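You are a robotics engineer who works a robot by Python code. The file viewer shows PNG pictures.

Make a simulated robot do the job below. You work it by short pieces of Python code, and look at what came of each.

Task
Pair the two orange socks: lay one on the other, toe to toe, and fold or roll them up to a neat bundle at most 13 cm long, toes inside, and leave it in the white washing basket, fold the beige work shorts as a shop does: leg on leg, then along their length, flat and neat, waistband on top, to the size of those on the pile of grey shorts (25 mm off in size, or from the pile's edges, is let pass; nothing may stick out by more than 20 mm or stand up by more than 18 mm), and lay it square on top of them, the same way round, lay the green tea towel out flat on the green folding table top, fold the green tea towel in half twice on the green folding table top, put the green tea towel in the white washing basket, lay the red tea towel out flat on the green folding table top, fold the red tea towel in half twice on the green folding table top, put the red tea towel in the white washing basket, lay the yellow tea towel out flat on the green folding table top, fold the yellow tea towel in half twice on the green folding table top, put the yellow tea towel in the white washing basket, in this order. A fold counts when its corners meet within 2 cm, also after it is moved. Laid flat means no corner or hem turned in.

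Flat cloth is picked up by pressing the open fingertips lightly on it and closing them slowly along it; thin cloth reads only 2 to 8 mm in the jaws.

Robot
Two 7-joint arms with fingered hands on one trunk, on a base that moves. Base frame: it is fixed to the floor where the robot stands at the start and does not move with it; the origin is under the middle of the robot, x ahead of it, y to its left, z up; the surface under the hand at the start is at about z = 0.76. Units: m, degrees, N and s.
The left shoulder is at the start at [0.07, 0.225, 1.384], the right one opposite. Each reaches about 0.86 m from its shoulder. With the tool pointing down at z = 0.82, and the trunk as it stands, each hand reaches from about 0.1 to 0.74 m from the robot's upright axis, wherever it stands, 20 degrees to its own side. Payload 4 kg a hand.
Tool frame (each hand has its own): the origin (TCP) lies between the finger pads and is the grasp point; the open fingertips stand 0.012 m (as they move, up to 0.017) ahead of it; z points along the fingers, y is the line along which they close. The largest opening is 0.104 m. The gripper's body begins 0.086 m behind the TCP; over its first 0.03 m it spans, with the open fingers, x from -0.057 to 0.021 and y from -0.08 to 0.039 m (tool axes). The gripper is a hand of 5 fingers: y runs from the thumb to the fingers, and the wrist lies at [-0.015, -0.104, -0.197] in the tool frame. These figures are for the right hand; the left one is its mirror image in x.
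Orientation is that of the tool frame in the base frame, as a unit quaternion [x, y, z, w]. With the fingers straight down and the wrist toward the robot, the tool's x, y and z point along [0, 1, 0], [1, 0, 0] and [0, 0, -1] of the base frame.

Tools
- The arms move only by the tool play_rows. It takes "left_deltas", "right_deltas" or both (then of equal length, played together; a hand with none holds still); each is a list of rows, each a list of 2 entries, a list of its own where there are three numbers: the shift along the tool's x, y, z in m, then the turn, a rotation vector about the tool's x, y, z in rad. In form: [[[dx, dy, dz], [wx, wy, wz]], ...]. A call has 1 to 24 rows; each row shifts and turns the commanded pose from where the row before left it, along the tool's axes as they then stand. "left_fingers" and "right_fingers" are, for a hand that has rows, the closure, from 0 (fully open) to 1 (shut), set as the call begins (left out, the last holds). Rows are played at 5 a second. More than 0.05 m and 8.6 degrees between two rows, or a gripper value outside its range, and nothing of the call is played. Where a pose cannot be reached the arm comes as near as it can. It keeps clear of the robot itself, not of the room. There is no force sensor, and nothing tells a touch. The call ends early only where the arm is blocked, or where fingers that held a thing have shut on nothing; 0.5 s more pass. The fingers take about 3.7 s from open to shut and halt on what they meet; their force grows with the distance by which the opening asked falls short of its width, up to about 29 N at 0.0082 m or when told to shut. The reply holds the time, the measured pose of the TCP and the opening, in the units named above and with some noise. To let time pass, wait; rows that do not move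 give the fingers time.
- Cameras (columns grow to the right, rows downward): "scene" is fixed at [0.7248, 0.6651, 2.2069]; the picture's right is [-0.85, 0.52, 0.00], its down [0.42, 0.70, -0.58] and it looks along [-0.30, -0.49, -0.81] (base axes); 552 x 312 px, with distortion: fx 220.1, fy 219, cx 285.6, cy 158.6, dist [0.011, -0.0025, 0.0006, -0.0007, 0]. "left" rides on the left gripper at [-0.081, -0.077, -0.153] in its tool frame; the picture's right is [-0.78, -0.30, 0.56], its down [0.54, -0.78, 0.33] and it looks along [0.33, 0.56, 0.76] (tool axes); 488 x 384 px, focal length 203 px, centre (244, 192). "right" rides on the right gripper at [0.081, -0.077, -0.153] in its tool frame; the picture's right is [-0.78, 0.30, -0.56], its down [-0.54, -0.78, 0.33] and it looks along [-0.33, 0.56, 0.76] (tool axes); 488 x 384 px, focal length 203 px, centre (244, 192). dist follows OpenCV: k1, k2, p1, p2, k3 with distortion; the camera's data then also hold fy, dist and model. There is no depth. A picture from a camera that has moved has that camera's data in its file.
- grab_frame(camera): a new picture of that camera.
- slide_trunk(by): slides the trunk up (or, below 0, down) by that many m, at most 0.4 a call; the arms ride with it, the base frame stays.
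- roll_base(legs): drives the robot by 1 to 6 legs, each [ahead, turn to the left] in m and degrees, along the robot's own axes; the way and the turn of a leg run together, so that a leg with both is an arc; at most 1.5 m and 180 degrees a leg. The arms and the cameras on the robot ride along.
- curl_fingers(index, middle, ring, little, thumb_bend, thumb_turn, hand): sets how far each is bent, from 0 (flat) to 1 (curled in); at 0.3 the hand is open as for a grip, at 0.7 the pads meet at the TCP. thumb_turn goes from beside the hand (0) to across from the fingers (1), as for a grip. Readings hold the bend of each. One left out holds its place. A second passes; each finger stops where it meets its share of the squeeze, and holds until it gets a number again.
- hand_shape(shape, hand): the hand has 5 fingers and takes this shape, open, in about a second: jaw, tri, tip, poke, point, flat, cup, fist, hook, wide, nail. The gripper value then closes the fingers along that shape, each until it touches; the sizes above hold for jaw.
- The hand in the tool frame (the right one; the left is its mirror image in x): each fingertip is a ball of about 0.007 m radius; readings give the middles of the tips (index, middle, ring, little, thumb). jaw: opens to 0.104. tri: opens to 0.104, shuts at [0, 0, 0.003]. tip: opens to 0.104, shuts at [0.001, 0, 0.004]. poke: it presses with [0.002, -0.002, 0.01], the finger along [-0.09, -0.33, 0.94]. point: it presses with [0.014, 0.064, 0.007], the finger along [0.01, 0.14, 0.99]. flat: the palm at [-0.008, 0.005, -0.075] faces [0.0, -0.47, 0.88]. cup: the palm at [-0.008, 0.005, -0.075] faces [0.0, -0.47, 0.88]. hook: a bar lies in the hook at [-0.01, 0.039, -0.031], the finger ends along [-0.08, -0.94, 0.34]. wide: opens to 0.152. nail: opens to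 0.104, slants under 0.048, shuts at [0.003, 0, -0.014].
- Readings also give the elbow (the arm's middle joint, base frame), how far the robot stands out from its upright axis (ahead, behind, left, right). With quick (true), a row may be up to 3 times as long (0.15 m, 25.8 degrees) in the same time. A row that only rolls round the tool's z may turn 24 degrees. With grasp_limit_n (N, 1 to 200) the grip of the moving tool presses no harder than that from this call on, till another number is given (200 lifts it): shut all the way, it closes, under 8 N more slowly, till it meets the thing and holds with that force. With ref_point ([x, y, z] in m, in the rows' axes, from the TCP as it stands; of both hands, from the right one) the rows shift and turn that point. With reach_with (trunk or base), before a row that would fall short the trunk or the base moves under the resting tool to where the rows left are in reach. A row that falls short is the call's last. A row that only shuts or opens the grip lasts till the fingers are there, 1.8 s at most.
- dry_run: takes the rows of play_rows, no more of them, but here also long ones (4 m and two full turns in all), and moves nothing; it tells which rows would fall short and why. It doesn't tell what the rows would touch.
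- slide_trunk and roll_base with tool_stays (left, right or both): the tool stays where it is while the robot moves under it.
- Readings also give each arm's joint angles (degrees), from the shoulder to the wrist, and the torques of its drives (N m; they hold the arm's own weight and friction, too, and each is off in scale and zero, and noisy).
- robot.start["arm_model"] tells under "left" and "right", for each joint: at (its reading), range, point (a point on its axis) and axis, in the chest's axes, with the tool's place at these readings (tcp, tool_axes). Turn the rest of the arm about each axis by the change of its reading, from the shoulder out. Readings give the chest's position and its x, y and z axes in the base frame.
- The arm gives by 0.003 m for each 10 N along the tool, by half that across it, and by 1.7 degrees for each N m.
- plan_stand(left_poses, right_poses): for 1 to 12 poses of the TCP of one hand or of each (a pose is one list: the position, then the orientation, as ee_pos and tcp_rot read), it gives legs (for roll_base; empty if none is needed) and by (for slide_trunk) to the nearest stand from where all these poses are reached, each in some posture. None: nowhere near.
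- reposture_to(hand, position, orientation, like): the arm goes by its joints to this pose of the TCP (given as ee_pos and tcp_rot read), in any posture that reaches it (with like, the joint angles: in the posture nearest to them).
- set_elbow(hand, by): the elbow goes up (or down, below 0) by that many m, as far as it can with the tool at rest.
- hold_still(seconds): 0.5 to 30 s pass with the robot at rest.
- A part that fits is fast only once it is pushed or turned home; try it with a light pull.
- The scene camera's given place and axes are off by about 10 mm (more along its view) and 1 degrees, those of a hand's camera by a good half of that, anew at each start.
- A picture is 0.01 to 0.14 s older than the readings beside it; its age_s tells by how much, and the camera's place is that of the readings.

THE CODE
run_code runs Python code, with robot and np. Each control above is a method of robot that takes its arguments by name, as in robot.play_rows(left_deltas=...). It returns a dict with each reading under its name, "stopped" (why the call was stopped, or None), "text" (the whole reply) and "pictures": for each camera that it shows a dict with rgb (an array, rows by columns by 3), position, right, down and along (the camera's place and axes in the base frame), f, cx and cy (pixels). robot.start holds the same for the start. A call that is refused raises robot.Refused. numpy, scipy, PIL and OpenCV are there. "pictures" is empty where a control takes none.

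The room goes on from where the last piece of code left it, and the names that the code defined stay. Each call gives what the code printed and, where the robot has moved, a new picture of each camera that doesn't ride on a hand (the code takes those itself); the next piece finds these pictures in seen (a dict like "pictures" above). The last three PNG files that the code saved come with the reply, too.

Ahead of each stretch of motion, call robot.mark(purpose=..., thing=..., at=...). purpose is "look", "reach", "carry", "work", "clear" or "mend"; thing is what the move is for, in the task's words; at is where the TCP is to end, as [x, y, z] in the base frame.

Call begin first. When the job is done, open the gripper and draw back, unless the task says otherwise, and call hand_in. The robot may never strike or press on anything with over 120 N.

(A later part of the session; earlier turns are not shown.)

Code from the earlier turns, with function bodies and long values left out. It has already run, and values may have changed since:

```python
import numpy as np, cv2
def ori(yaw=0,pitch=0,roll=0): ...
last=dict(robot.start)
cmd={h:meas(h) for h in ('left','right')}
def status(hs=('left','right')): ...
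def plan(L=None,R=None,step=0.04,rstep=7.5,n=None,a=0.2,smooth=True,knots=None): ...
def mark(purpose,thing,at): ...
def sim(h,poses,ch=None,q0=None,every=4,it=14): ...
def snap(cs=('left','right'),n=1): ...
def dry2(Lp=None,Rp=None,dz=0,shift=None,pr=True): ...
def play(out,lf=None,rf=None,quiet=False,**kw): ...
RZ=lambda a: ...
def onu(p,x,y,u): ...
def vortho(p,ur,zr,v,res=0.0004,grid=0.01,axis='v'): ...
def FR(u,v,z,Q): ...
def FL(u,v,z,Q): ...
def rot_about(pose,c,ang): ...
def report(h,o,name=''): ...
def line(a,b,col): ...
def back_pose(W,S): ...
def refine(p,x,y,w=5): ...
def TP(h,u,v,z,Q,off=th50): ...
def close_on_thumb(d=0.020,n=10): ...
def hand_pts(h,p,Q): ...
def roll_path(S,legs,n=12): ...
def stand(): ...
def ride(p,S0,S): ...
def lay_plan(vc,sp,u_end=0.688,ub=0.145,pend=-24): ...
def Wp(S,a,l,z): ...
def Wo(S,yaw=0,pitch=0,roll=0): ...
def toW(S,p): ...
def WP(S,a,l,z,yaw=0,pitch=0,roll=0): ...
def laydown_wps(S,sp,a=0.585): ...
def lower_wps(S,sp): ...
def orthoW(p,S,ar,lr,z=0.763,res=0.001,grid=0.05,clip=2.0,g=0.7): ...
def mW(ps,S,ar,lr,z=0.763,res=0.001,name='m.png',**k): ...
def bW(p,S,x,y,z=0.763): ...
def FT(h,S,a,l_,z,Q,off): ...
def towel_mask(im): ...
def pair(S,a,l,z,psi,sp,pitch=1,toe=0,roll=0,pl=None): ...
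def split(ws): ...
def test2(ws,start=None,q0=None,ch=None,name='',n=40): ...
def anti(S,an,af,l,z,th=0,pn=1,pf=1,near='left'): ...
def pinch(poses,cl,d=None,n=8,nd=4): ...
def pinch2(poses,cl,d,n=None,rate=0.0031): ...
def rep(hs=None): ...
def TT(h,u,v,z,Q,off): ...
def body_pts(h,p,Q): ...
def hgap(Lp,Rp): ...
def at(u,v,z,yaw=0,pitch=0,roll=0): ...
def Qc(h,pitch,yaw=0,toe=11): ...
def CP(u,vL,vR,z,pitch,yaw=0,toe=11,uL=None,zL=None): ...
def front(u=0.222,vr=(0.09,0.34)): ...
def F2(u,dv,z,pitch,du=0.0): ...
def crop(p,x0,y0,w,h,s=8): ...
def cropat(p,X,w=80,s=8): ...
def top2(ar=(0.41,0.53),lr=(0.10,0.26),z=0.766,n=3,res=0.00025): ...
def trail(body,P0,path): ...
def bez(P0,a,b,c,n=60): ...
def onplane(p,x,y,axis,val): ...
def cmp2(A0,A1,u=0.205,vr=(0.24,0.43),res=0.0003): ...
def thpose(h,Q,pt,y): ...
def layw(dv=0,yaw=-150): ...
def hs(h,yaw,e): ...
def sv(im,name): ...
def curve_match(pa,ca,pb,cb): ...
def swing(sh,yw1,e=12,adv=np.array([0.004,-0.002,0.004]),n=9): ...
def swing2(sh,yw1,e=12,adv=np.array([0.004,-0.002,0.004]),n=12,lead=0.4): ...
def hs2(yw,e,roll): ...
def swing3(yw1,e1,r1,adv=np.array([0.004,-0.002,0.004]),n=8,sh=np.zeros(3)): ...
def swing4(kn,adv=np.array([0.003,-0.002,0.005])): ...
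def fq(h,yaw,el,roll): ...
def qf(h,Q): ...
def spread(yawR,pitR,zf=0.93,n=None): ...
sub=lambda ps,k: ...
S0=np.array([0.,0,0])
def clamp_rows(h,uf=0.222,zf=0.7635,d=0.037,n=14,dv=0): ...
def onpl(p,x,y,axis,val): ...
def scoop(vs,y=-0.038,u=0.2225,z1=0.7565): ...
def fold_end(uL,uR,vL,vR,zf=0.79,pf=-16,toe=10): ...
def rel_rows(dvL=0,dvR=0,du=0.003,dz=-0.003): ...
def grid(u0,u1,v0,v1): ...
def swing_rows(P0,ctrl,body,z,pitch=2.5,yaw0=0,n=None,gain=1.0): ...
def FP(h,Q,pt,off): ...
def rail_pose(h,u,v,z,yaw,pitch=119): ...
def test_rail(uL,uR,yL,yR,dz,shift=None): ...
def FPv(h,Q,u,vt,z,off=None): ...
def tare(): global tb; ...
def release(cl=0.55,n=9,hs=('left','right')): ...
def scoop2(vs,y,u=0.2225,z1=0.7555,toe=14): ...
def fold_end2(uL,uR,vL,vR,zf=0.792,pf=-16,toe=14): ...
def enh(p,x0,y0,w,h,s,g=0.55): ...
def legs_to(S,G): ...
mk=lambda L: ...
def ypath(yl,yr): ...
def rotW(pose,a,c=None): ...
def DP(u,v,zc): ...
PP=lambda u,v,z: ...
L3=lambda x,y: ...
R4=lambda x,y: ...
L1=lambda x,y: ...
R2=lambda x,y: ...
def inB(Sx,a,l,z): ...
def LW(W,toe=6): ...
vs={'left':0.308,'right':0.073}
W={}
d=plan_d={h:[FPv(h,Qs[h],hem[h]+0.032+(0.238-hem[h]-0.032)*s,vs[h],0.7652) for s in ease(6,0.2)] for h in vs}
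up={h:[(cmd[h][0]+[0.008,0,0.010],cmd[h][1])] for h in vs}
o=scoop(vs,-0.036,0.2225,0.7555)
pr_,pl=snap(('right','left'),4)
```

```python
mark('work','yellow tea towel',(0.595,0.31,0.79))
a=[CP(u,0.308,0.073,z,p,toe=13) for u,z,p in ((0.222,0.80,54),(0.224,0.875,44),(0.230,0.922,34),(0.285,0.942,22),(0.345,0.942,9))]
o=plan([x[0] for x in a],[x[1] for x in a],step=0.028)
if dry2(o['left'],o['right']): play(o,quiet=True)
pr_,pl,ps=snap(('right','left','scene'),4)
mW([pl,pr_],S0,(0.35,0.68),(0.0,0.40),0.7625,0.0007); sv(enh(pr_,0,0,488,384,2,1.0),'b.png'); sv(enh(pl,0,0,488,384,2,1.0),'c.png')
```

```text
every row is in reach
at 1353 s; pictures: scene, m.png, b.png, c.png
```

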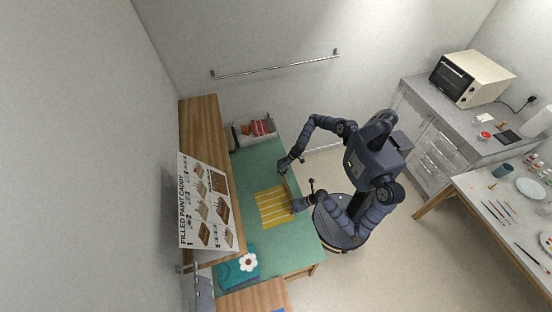

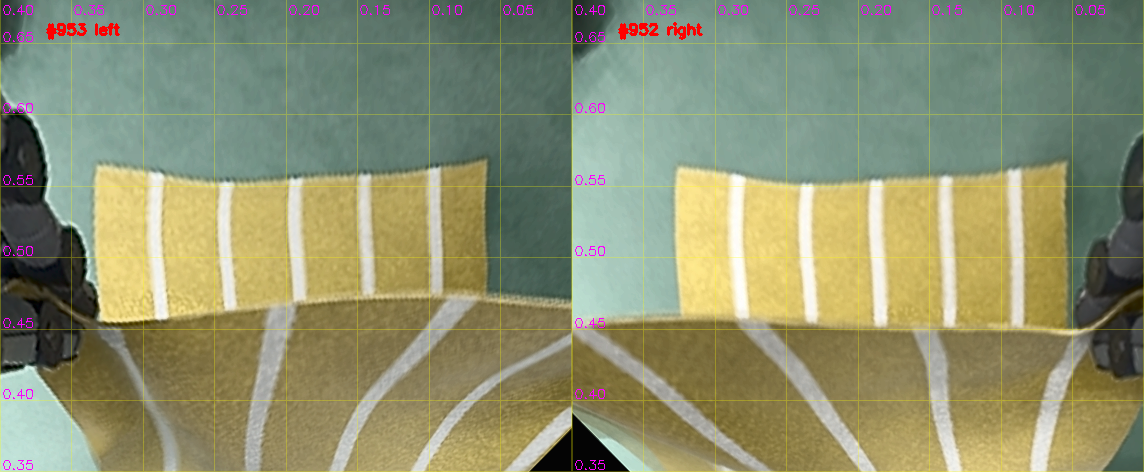

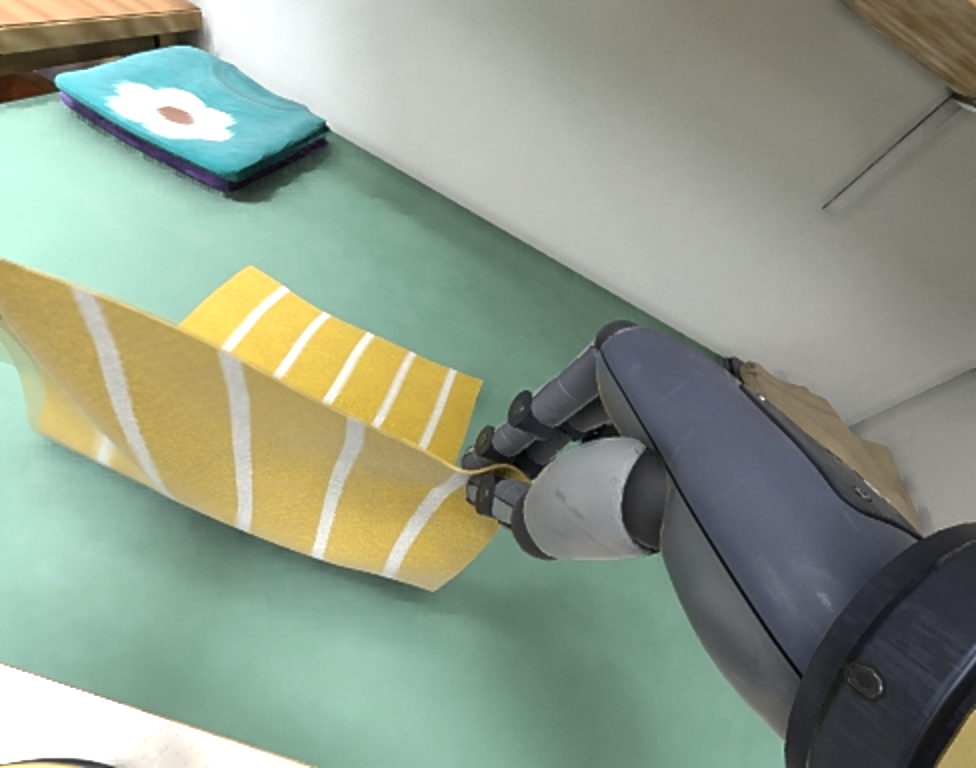

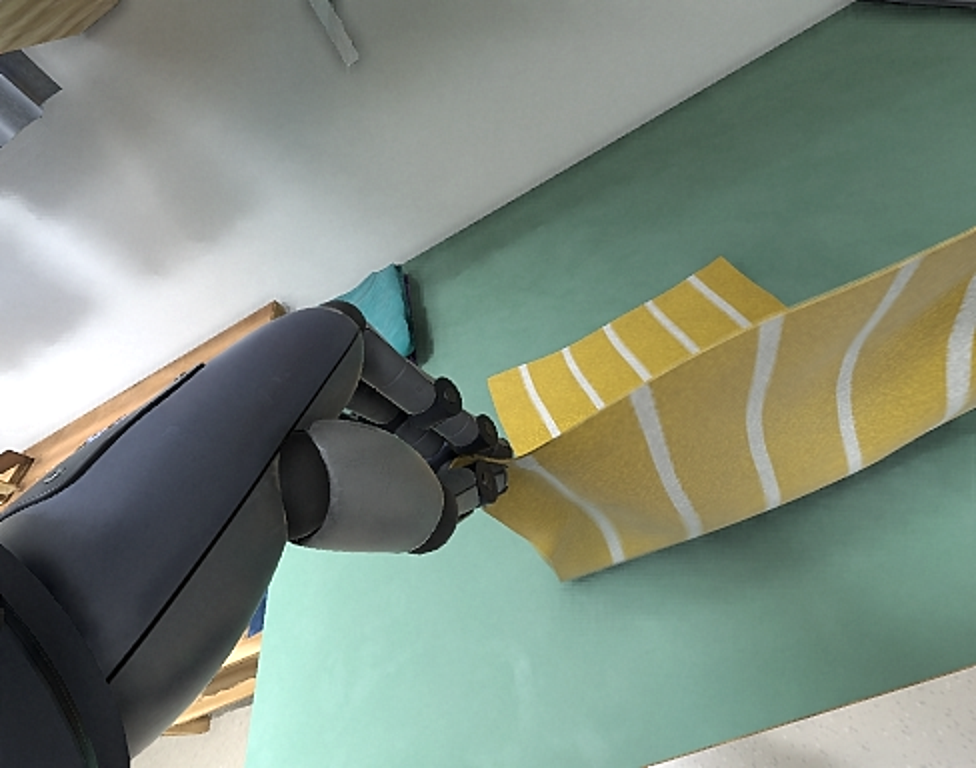

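```python
o=fold_end(0.538,0.539,0.311,0.077)
if dry2(o['left'],o['right']): play(o,quiet=True)
pr_,pl=snap(('right','left'),6)
mW([pl,pr_],S0,(0.42,0.64),(0.0,0.40),0.7635,0.0007); sv(enh(pr_,100,110,240,200,4,1.0),'b.png'); sv(enh(pl,148,110,240,200,4,1.0),'c.png'); status()
```

```text
every row is in reach
left T [0.5375 0.3108 0.7887] ypr [  0.1 -16.3 -10. ] err mm [-0.5 -0.2 -1.3] gap 0.0 elbow [0.21  0.482 1.061] q [55.0, -2.6, -44.3, 34.1, 31.9, -59.7, 31.0]
right T [0.5393 0.0779 0.7896] ypr [ -0.2 -15.9  10.1] err mm [ 0.3  0.9 -0.4] gap 0.0 elbow [ 0.192 -0.037  1.056] q [52.4, 19.6, -47.3, 45.3, 49.3, -59.8, 18.9]
 t 1359.2 base [-0.0618, 0.3095, -14.2] chest [-0.1364  0.2853  1.2379] stopped None
at 1360 s; pictures: scene, m.png, b.png, c.png
```

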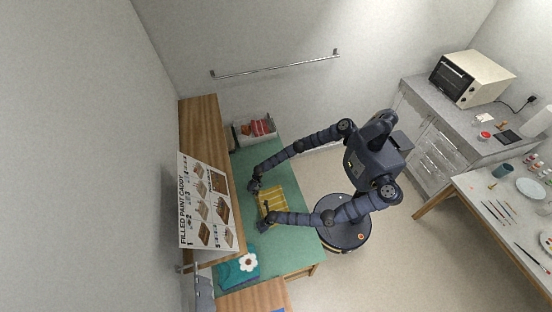

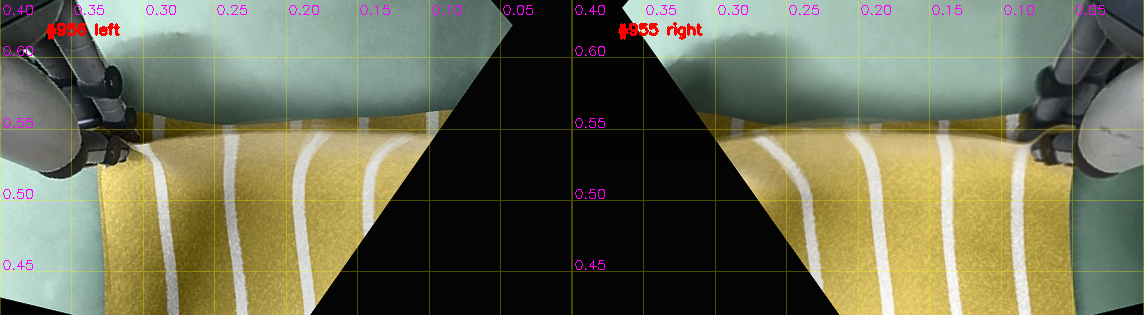

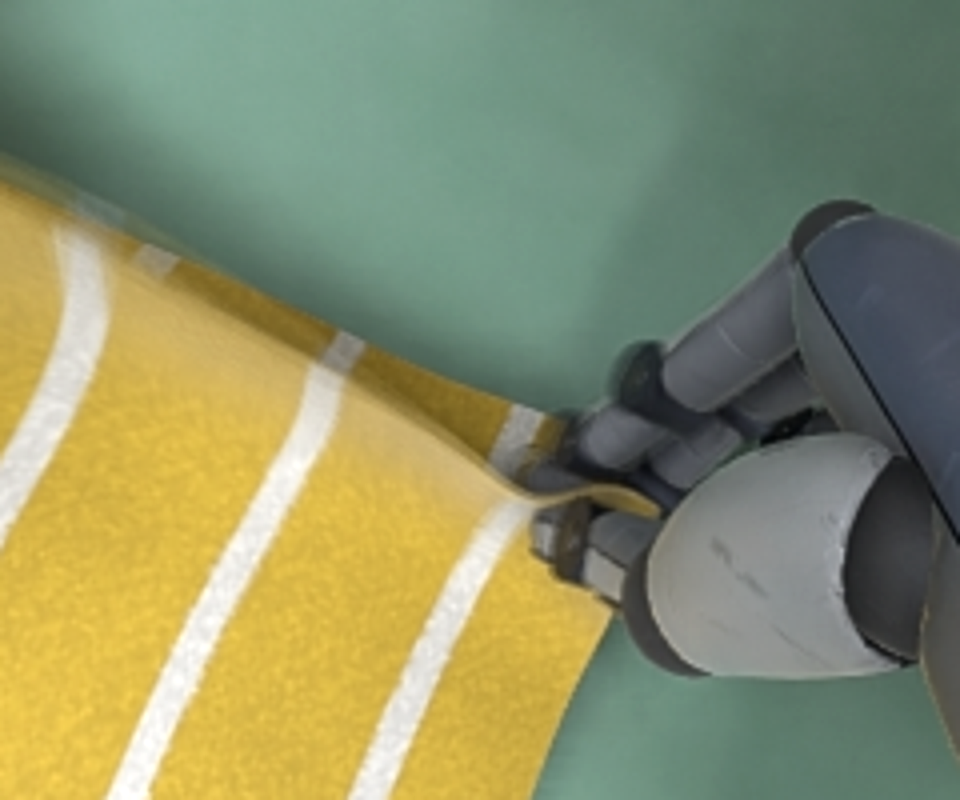

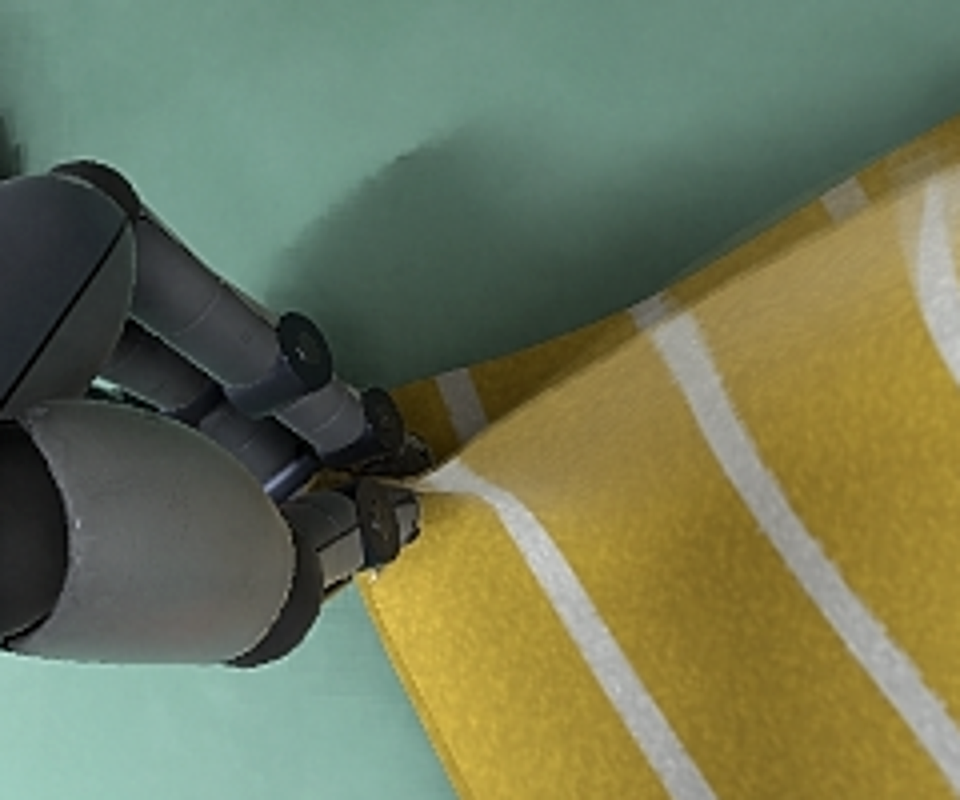

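```python
mark('clear','yellow tea towel',cmd['left'][0]+[0.012,0,0.045])
release()
pr_,pl=snap(('right','left'),5)
mW([pl,pr_],S0,(0.42,0.64),(0.0,0.40),0.7645,0.0006); sv(enh(pr_,100,110,240,200,4,1.0),'b.png'); sv(enh(pl,148,110,240,200,4,1.0),'c.png')
```

```text
every row is in reach
at 1363 s; pictures: scene, m.png, b.png, c.png
```

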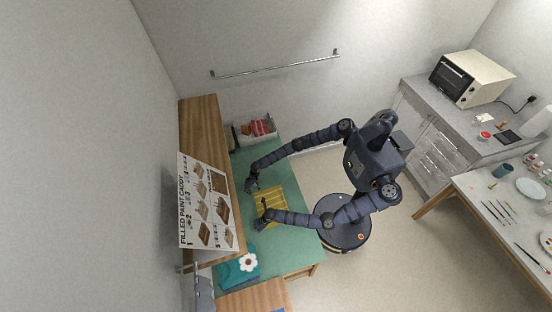

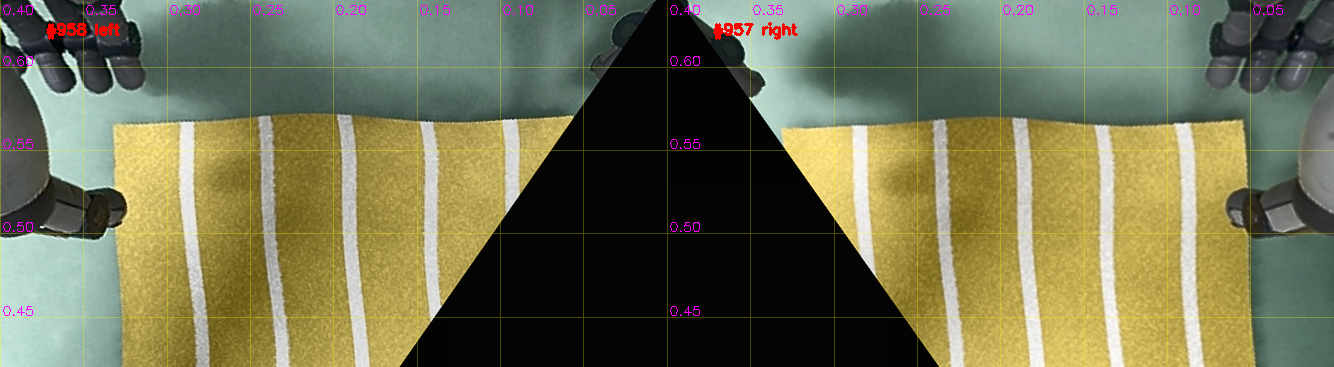

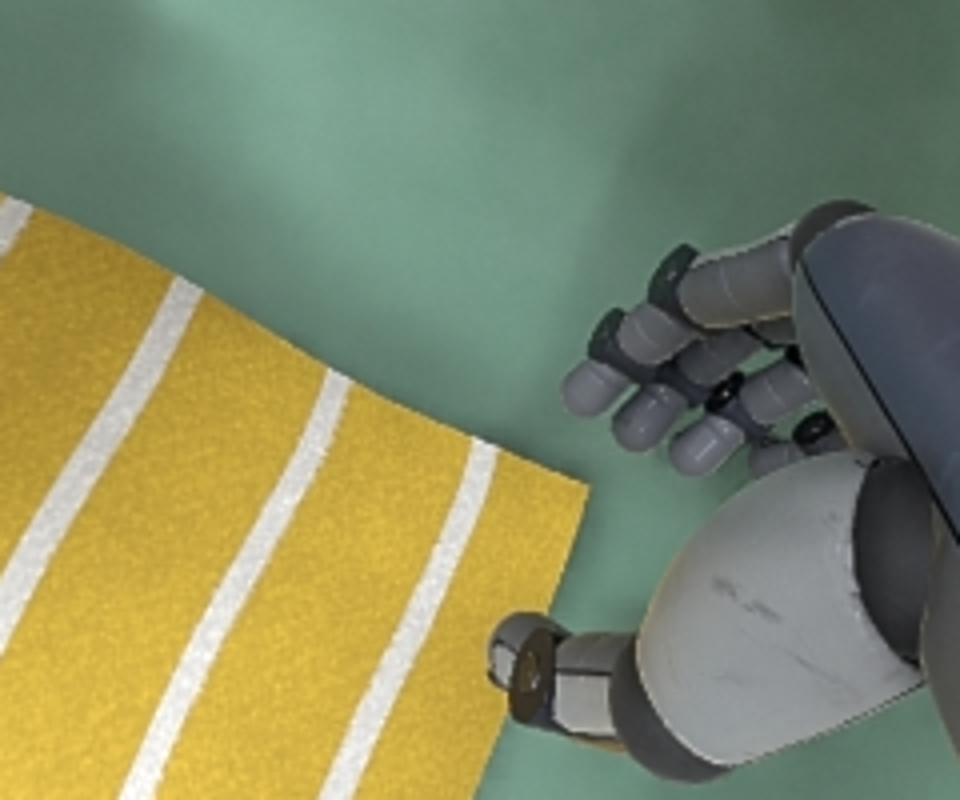

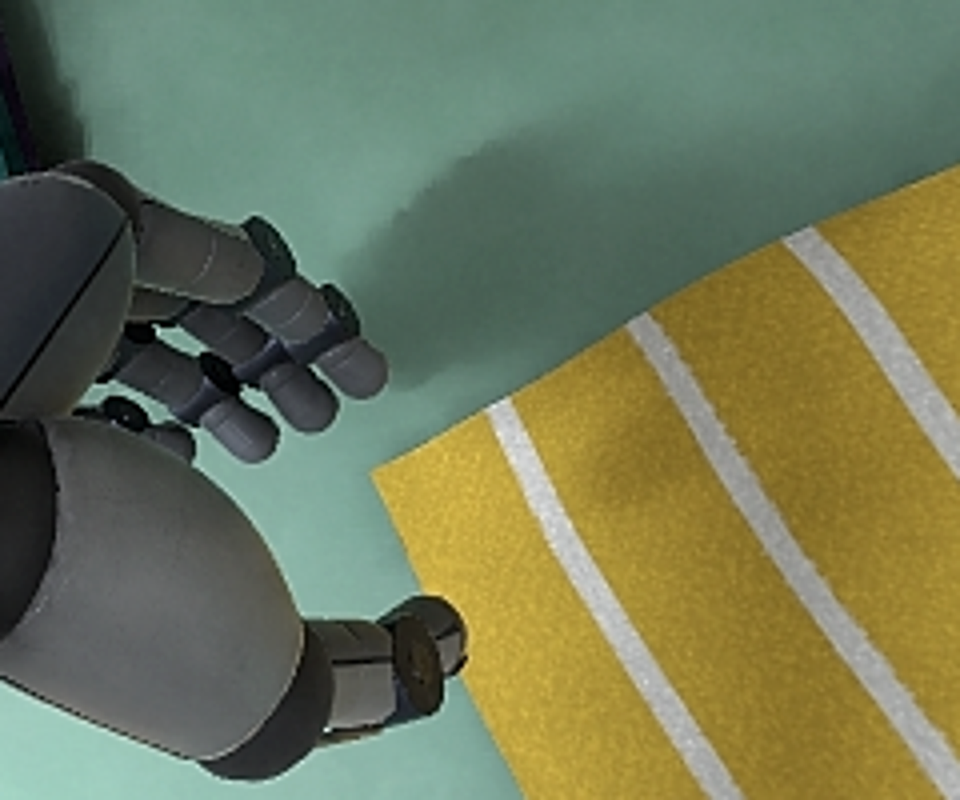

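```python
mark('reach','yellow tea towel',(0.372,0.102,0.77))
Lw=[(np.array([0.48,0.25,0.862]),Qc('left',-6,-3,6)),(np.array([0.372,0.115,0.845]),ori(-8,2.5))]
Rw=[(np.array([0.48,0.0,0.868]),Qc('right',-4,0,8)),(np.array([0.32,-0.13,0.87]),Qc('right',22,0,6))]
o=plan(Lw,Rw,step=0.035); print(len(o['left']),hgap(o['left'],o['right']))
if dry2(o['left'],o['right']): play(o,lf=0.5,quiet=True)
pr_,pl=snap(('right','left'),5)
mW([pl,pr_],S0,(0.30,0.62),(0.0,0.38),0.7645,0.0006); sv(enh(pr_,0,100,300,200,3,1.0),'b.png'); sv(enh(pl,148,140,240,200,4,1.0),'c.png')
```

```text
12 0.08485318320877021
   every row is in reach
at 1365 s; pictures: scene, m.png, b.png, c.png
```

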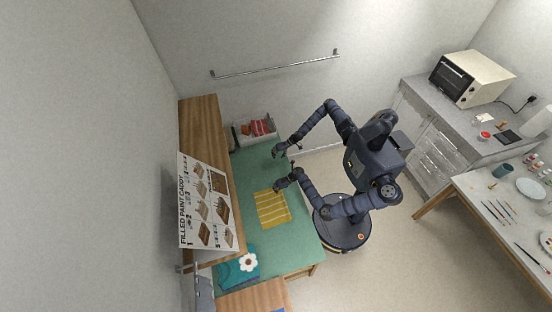

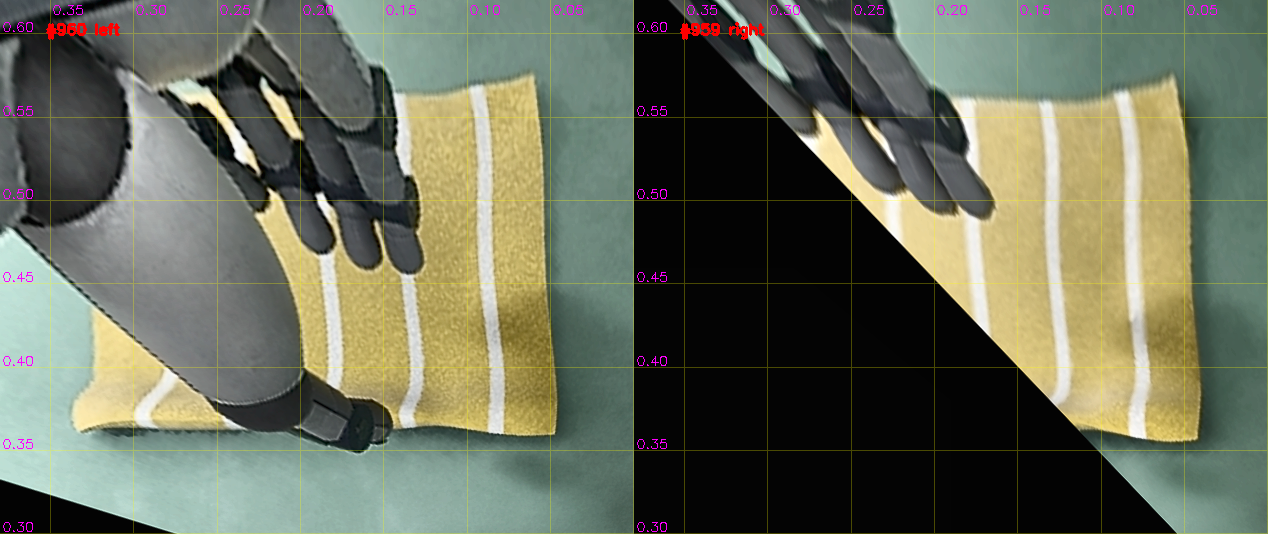

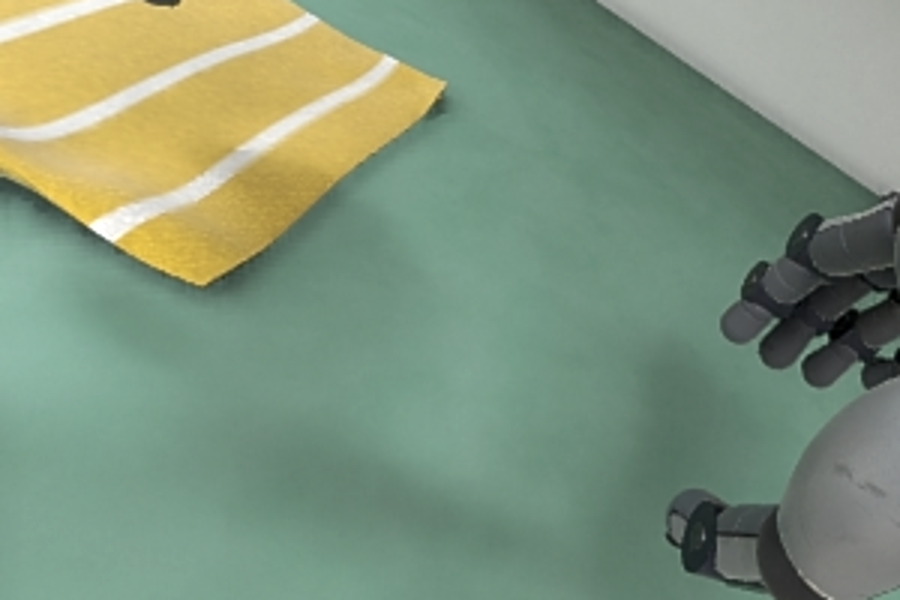

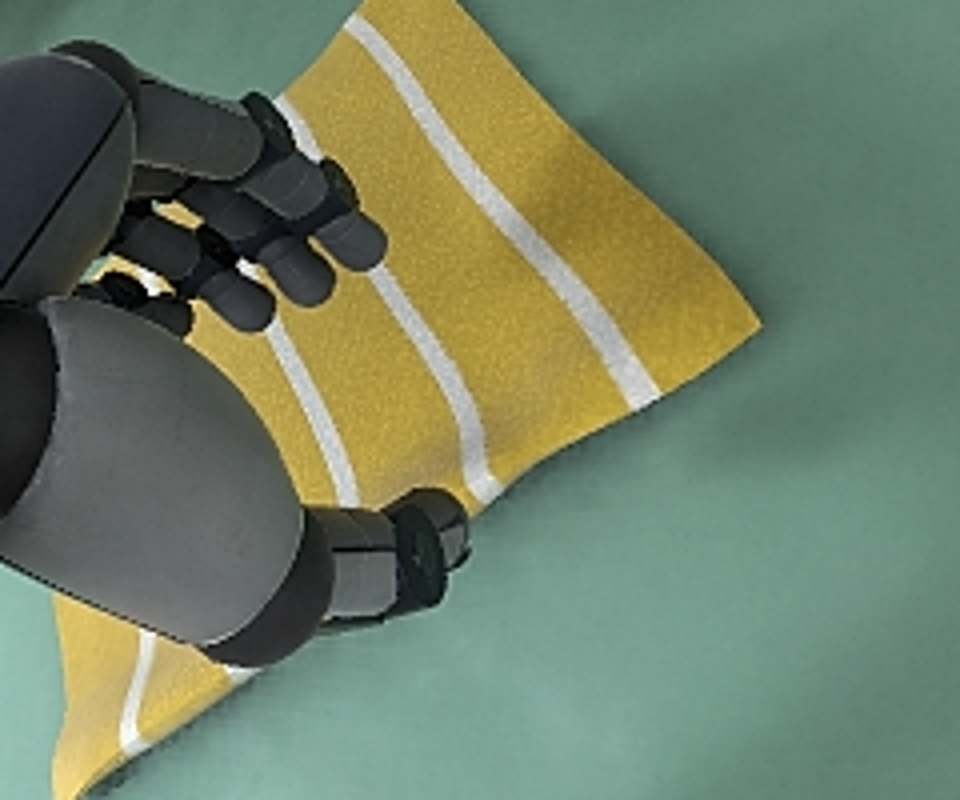

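```python
Qp=ori(-8,2.5); pin=np.array([0.366,0.099,0.7705]); P0=(pin+Qp[:,1]*0.029)[:2]; print(P0)
body=grid(0.36,0.566,0.05,0.33)
for ctrl in (((0.296,0.072),(0.220,0.185),(0.253,0.378)),((0.290,0.068),(0.225,0.17),(0.253,0.378))):
    Wsw,th=swing_rows(P0,ctrl,body,0.776,yaw0=-8,gain=0.93); print(ctrl,th,th/0.93)
    pth_=bez(P0,*ctrl); ths=trail(body,P0,pth_)*0.9
    cr=np.array([[0.36,0.045],[0.566,0.055],[0.566,0.332],[0.36,0.328]])
    for i in (14,29,44,59): print('  ',pth_[i].round(3),ths[i].round(0),(pth_[i]+(cr-P0)@RZ(ths[i])[:2,:2].T).round(3).tolist())
Wsw,th=swing_rows(P0,((0.296,0.072),(0.220,0.185),(0.253,0.378)),body,0.776,yaw0=-8,gain=0.9)
dry2([(pin,Qp),(pin+Qp[:,1]*0.029,Qp)]+Wsw)
print(hgap(Wsw,[cmd['right']]*len(Wsw)))
```

```text
[0.3947 0.095 ]
((0.296, 0.072), (0.22, 0.185), (0.253, 0.378)) -87.80372708680734 -94.41260977076058
   [0.326 0.102] -15.0 [[0.28, 0.063], [0.481, 0.019], [0.554, 0.286], [0.354, 0.336]]
   [0.274 0.155] -33.0 [[0.218, 0.132], [0.397, 0.03], [0.546, 0.263], [0.371, 0.371]]
   [0.247 0.249] -55.0 [[0.187, 0.249], [0.312, 0.086], [0.54, 0.244], [0.419, 0.411]]
   [0.253 0.378] -85.0 [[0.2, 0.408], [0.228, 0.204], [0.504, 0.228], [0.482, 0.433]]
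((0.29, 0.068), (0.225, 0.17), (0.253, 0.378)) -88.48251681640761 -95.14249120043829
   [0.324 0.099] -15.0 [[0.278, 0.059], [0.479, 0.015], [0.552, 0.283], [0.352, 0.333]]
   [0.274 0.148] -32.0 [[0.218, 0.124], [0.399, 0.024], [0.544, 0.26], [0.367, 0.365]]
   [0.249 0.242] -54.0 [[0.188, 0.241], [0.316, 0.08], [0.541, 0.241], [0.418, 0.406]]
   [0.253 0.378] -86.0 [[0.201, 0.409], [0.226, 0.204], [0.502, 0.225], [0.483, 0.43]]
   every row is in reach
0.10543139789100622
at 1365 s; pictures: scene
```

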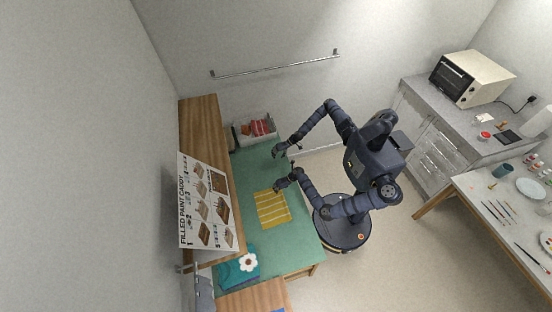

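```python
o=plan([(pin+[0,0,0.02],Qp),(pin,Qp)],None,step=0.022)
tare(); play(o,quiet=True)
pinch2({'left':(pin,Qp)},{'left':1.0},{'left':0.029})
rep(['left'])
pr_,pl=snap(('right','left'),4)
sv(enh(pr_,0,60,200,160,5,1.0),'b.png'); sv(enh(pl,148,110,240,200,4,1.0),'c.png')
```

```text
left F [ 0.6 -1.5 -3.1] dz mm 0.5 [[0.39, 0.0882, 0.7701], [0.391, 0.1045, 0.7703], [0.3773, 0.095, 0.7704]]
at 1370 s; pictures: scene, b.png, c.png
```

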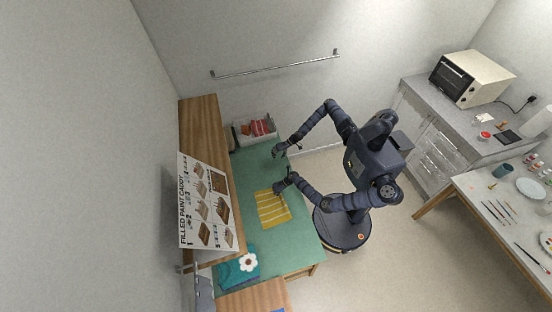

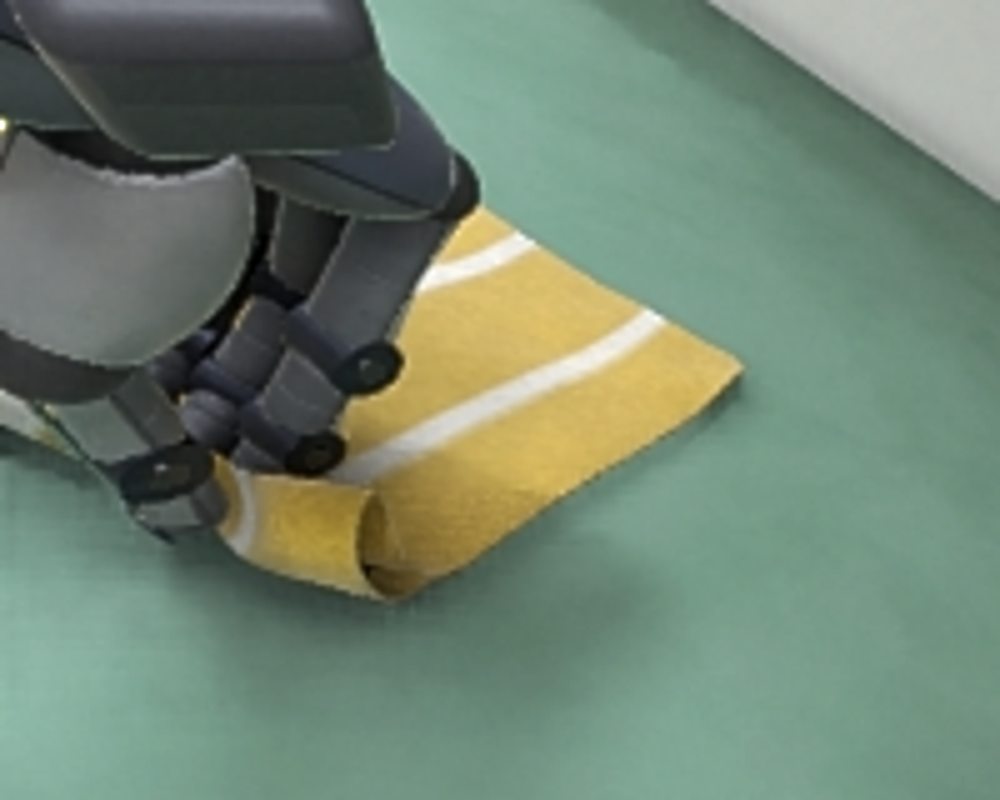

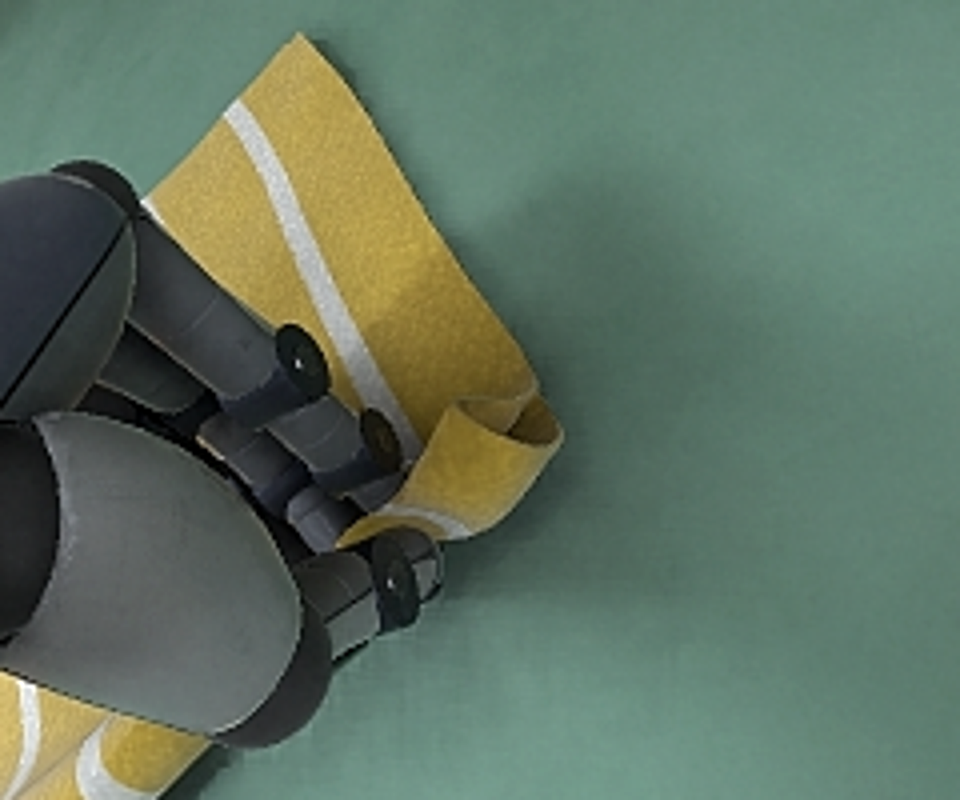

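```python
Wsw,th=swing_rows(P0,((0.296,0.072),(0.220,0.185),(0.253,0.378)),body,0.778,yaw0=-8,gain=0.9)
mark('work','yellow tea towel',Wsw[-1][0])
o=plan([(np.array([*P0,0.777]),Qp)]+Wsw,None,step=0.022,rstep=6); print(len(o['left']))
if dry2(o['left']): play(o)
pr_,pl,ps=snap(('right','left','scene'),5)
mW([pl,pr_],S0,(0.15,0.55),(0.10,0.48),0.7645,0.0007); sv(enh(pl,0,0,488,384,2,1.0),'c.png'); mW([ps],S0,(0.15,0.6),(0.05,0.55),0.7645,0.0007,name='a.png')
```

```text
22
   every row is in reach
left T [0.2527 0.377  0.7776] ypr [-92.6   2.3  -0.1] err mm [-0.3 -1.  -0.4] gap 0.0 elbow [0.228 0.66  1.226] q [90.8, 28.8, -146.4, 102.3, 7.7, 7.7, 57.1]
 t 1374.9 base [-0.0618, 0.3095, -14.2] chest [-0.1364  0.2853  1.2381] stopped None
at 1375 s; pictures: scene, m.png, c.png, a.png
```

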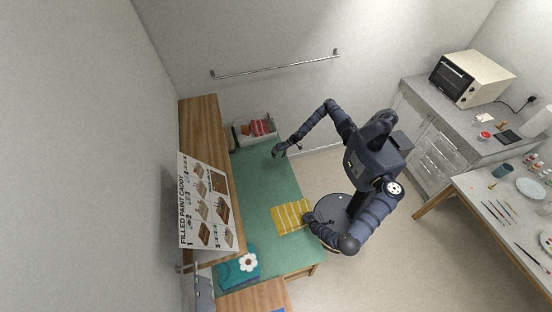

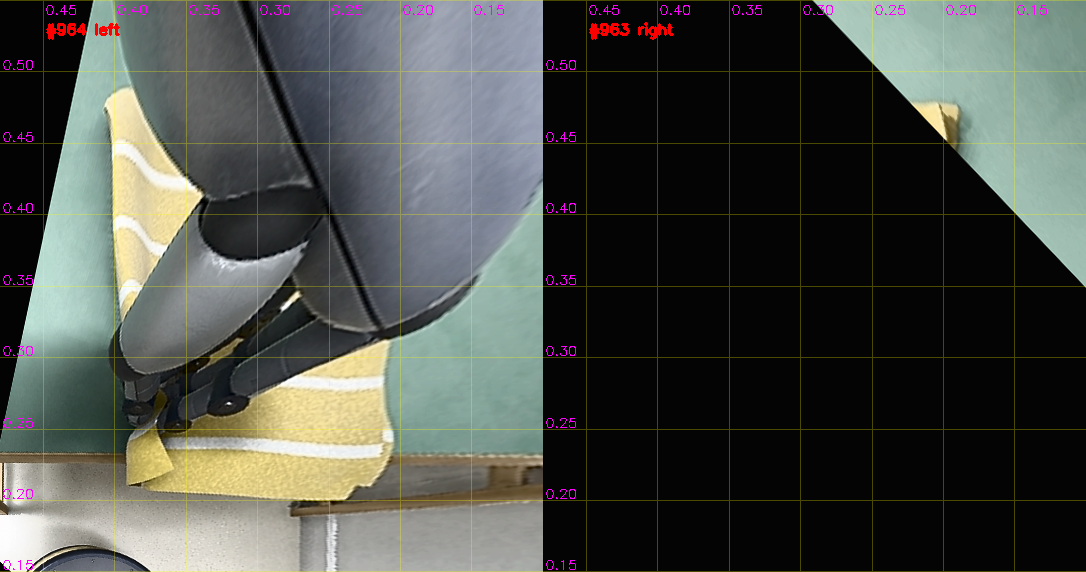

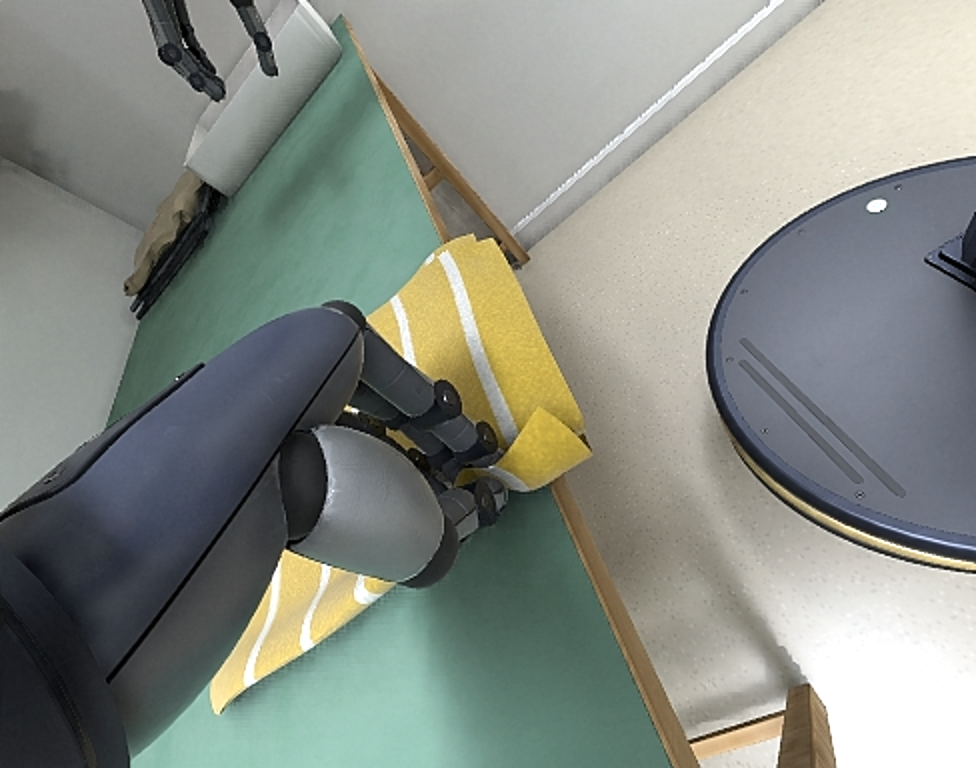

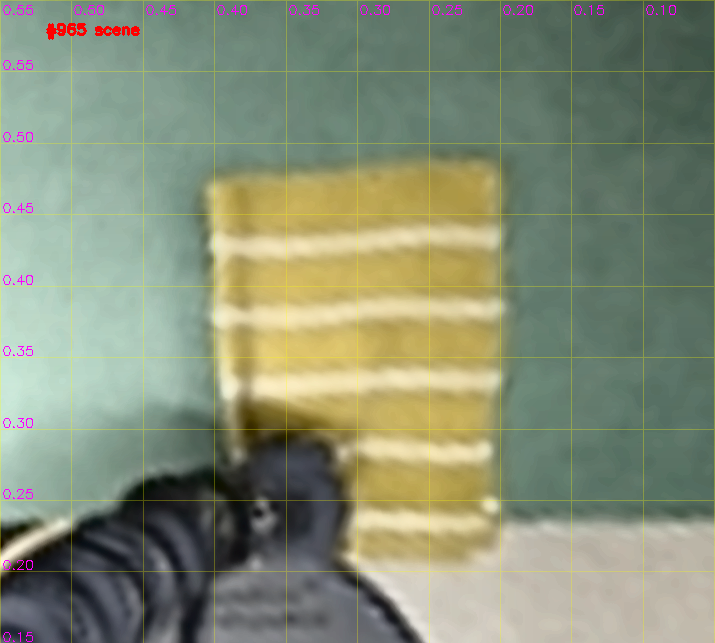

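```python
p0,Q0=cmd['left']
play({'left':[(p0+[0.004,0.001,0.001],Q0),(p0+[0.008,0.002,0.002],Q0)]},quiet=True)
p0=cmd['left'][0]
mark('clear','yellow tea towel',p0+[0,0.01,0.07])
Lseq=[(p0+np.array(d),Q0) for d in ([0,0.002,0.002],[0,0.004,0.004],[0,0.007,0.008],[0,0.009,0.014],[0,0.010,0.024],[0,0.011,0.038],[0,0.012,0.054],[0,0.012,0.068],[0,0.012,0.078])]
oR=plan(None,[(np.array([0.36,0.02,0.875]),Qc('right',8,3,4)),(np.array([0.405,0.165,0.855]),ori(6,-6))],n=9)
print(len(oR['right']),hgap(Lseq,oR['right']))
if len(oR['right'])==9 and dry2(Lseq,oR['right']): play({'left':Lseq,'right':oR['right']},lf=0.36,quiet=True)
pr_,pl,ps=snap(('right','left','scene'),5)
mW([pl,pr_],S0,(0.17,0.53),(0.14,0.46),0.7645,0.0006); sv(enh(pl,100,60,300,260,3,1.0),'c.png'); sv(enh(pr_,40,100,300,260,3,1.0),'b.png')
```

```text
9 0.10211040050070658
   every row is in reach
at 1378 s; pictures: scene, m.png, c.png, b.png
```

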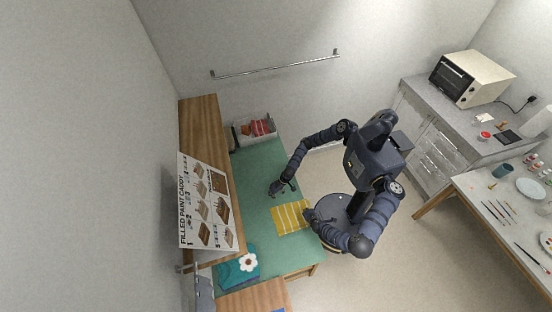

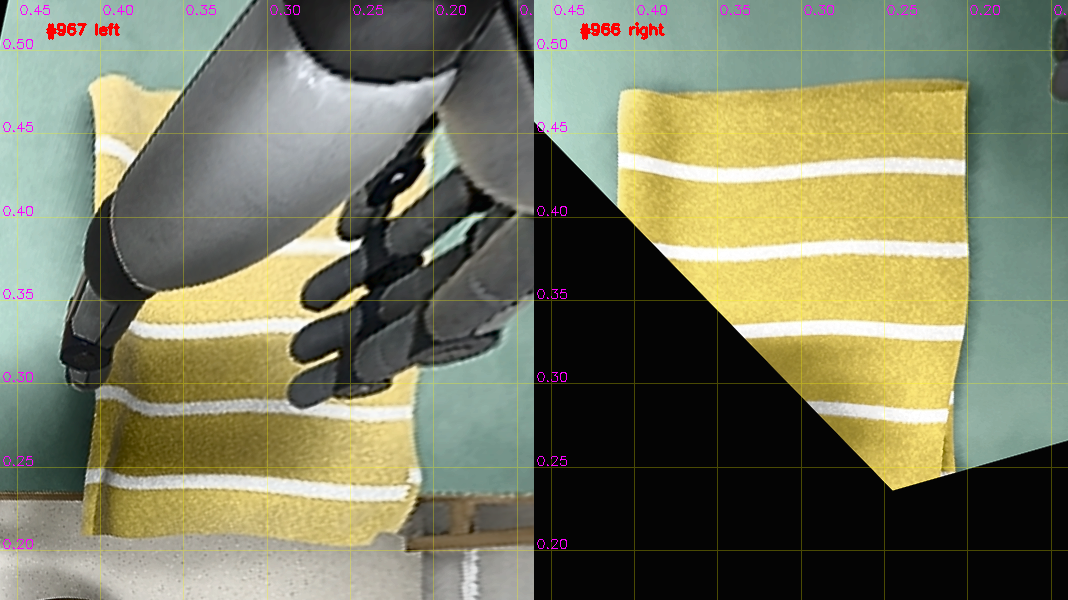

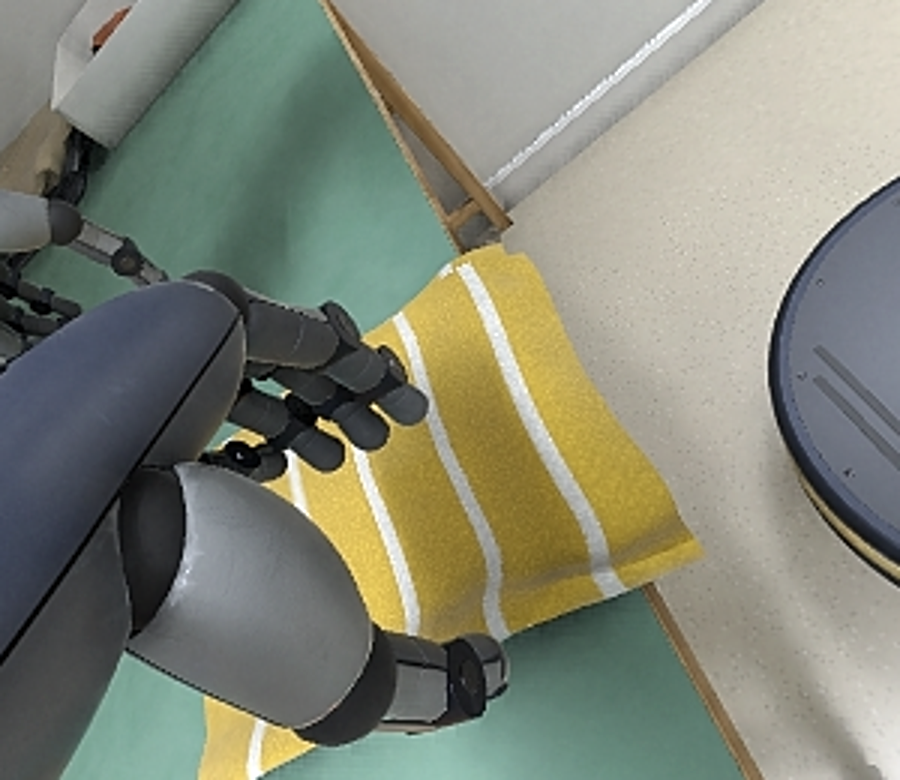

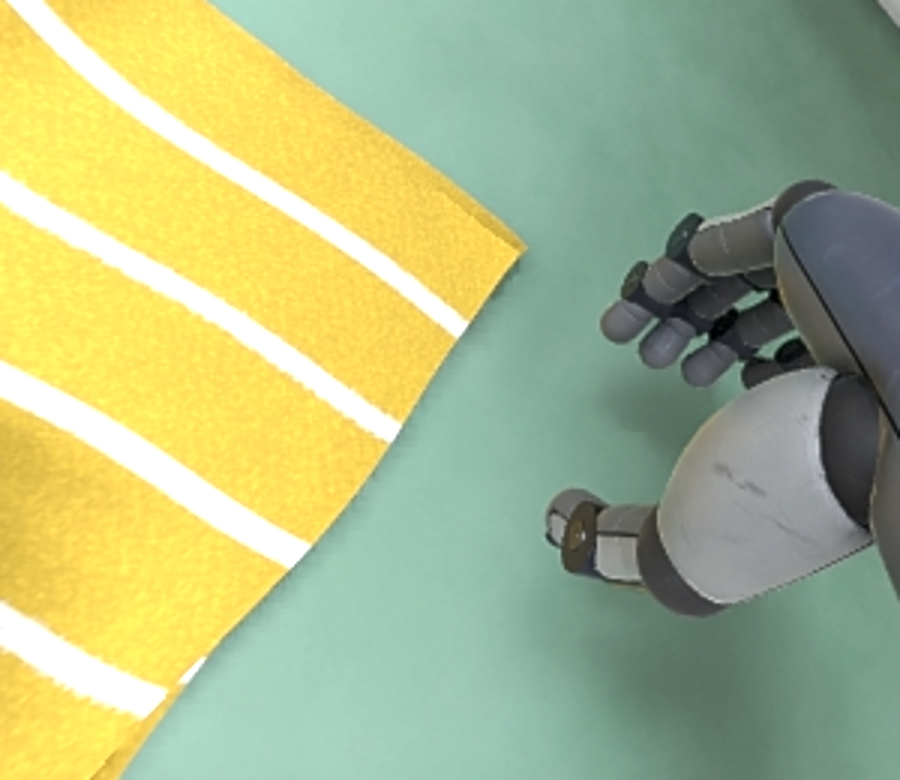

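```python
Qf=ori(6,-14); offR=np.array(last['right_fingertips'][1]); print(last['right_fingertips'])
pf=lambda u,z,v=0.226:FP('right',Qf,(u,v,z),offR)
print((pf(0.45,0.7668)[0]+np.array(last['right_fingertips'])@Qf.T).round(4))
Lw=[(np.array([0.235,0.40,0.865]),ori(-50,20)),(np.array([0.215,0.39,0.84]),Qc('left',46,0,13))]
o=plan(Lw,[pf(0.45,0.80),pf(0.45,0.775)],step=0.03,rstep=7.5); print(len(o['left']),hgap(o['left'],o['right']))
tailR=[pf(0.45,0.7668),pf(0.453,0.7668),pf(0.457,0.7668),pf(0.4605,0.7668)]
ok=dry2(o['left']+[o['left'][-1]]*4,o['right']+tailR); sim('left',o['left'],every=4)
```

```text
[[0.006, 0.0309, 0.0042], [-0.0111, 0.0303, 0.0038], [-0.0269, 0.0309, 0.0002], [-0.043, 0.0336, -0.0118], [0.0005, -0.0323, 0.0034]]
[[0.4487 0.2431 0.7663]
 [0.45   0.226  0.7668]
 [0.4531 0.2104 0.7701]
 [0.4603 0.195  0.7811]
 [0.3885 0.2312 0.7823]]
17 0.10233072760575658
   every row is in reach
0 [0.26 0.39 0.86] [-92.   3.   0.] err 0.004 [ 103.   37. -145.  112.  -27.   12.   94.] elb [0.2  0.7  1.28] wr [0.28 0.5  1.05]
4 [0.25 0.4  0.86] [-71.  11.   2.] err 0.000 [  97.   50. -143.  123.  -23.   -8.   92.] elb [0.16 0.75 1.25] wr [0.21 0.54 1.04]
8 [0.23 0.4  0.86] [-45.  23.  -0.] err 0.000 [  50.   66. -102.  132.  -27.  -30.   83.] elb [0.05 0.8  1.14] wr [0.12 0.53 1.  ]
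12 [0.22 0.4  0.85] [-19.  39.  -5.] err 0.000 [ 13.  57. -83. 128. -65. -54. 105.] elb [-0.02  0.78  1.05] wr [0.04 0.49 0.94]
16 [0.22 0.39 0.84] [ -0.  46. -13.] err 0.000 [ -1.  46. -75. 120. -80. -65. 113.] elb [-0.07  0.73  0.99] wr [0.01 0.45 0.9 ]
at 1378 s; pictures: scene
```

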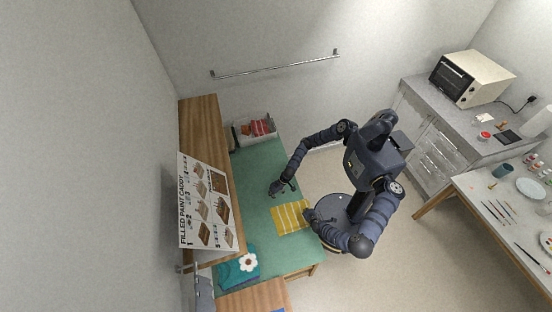

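```python
mark('work','yellow tea towel',tailR[-1][0])
play({'left':o['left']+[o['left'][-1]]*4,'right':o['right']+tailR},quiet=True)
pr_,pl=snap(('right','left'),5)
mW([pl,pr_],S0,(0.17,0.53),(0.14,0.46),0.7645,0.0006); sv(enh(pl,150,130,338,254,3,1.0),'c.png'); sv(enh(pr_,100,100,240,200,4,1.0),'b.png')
```

```text
at 1383 s; pictures: scene, m.png, c.png, b.png
```

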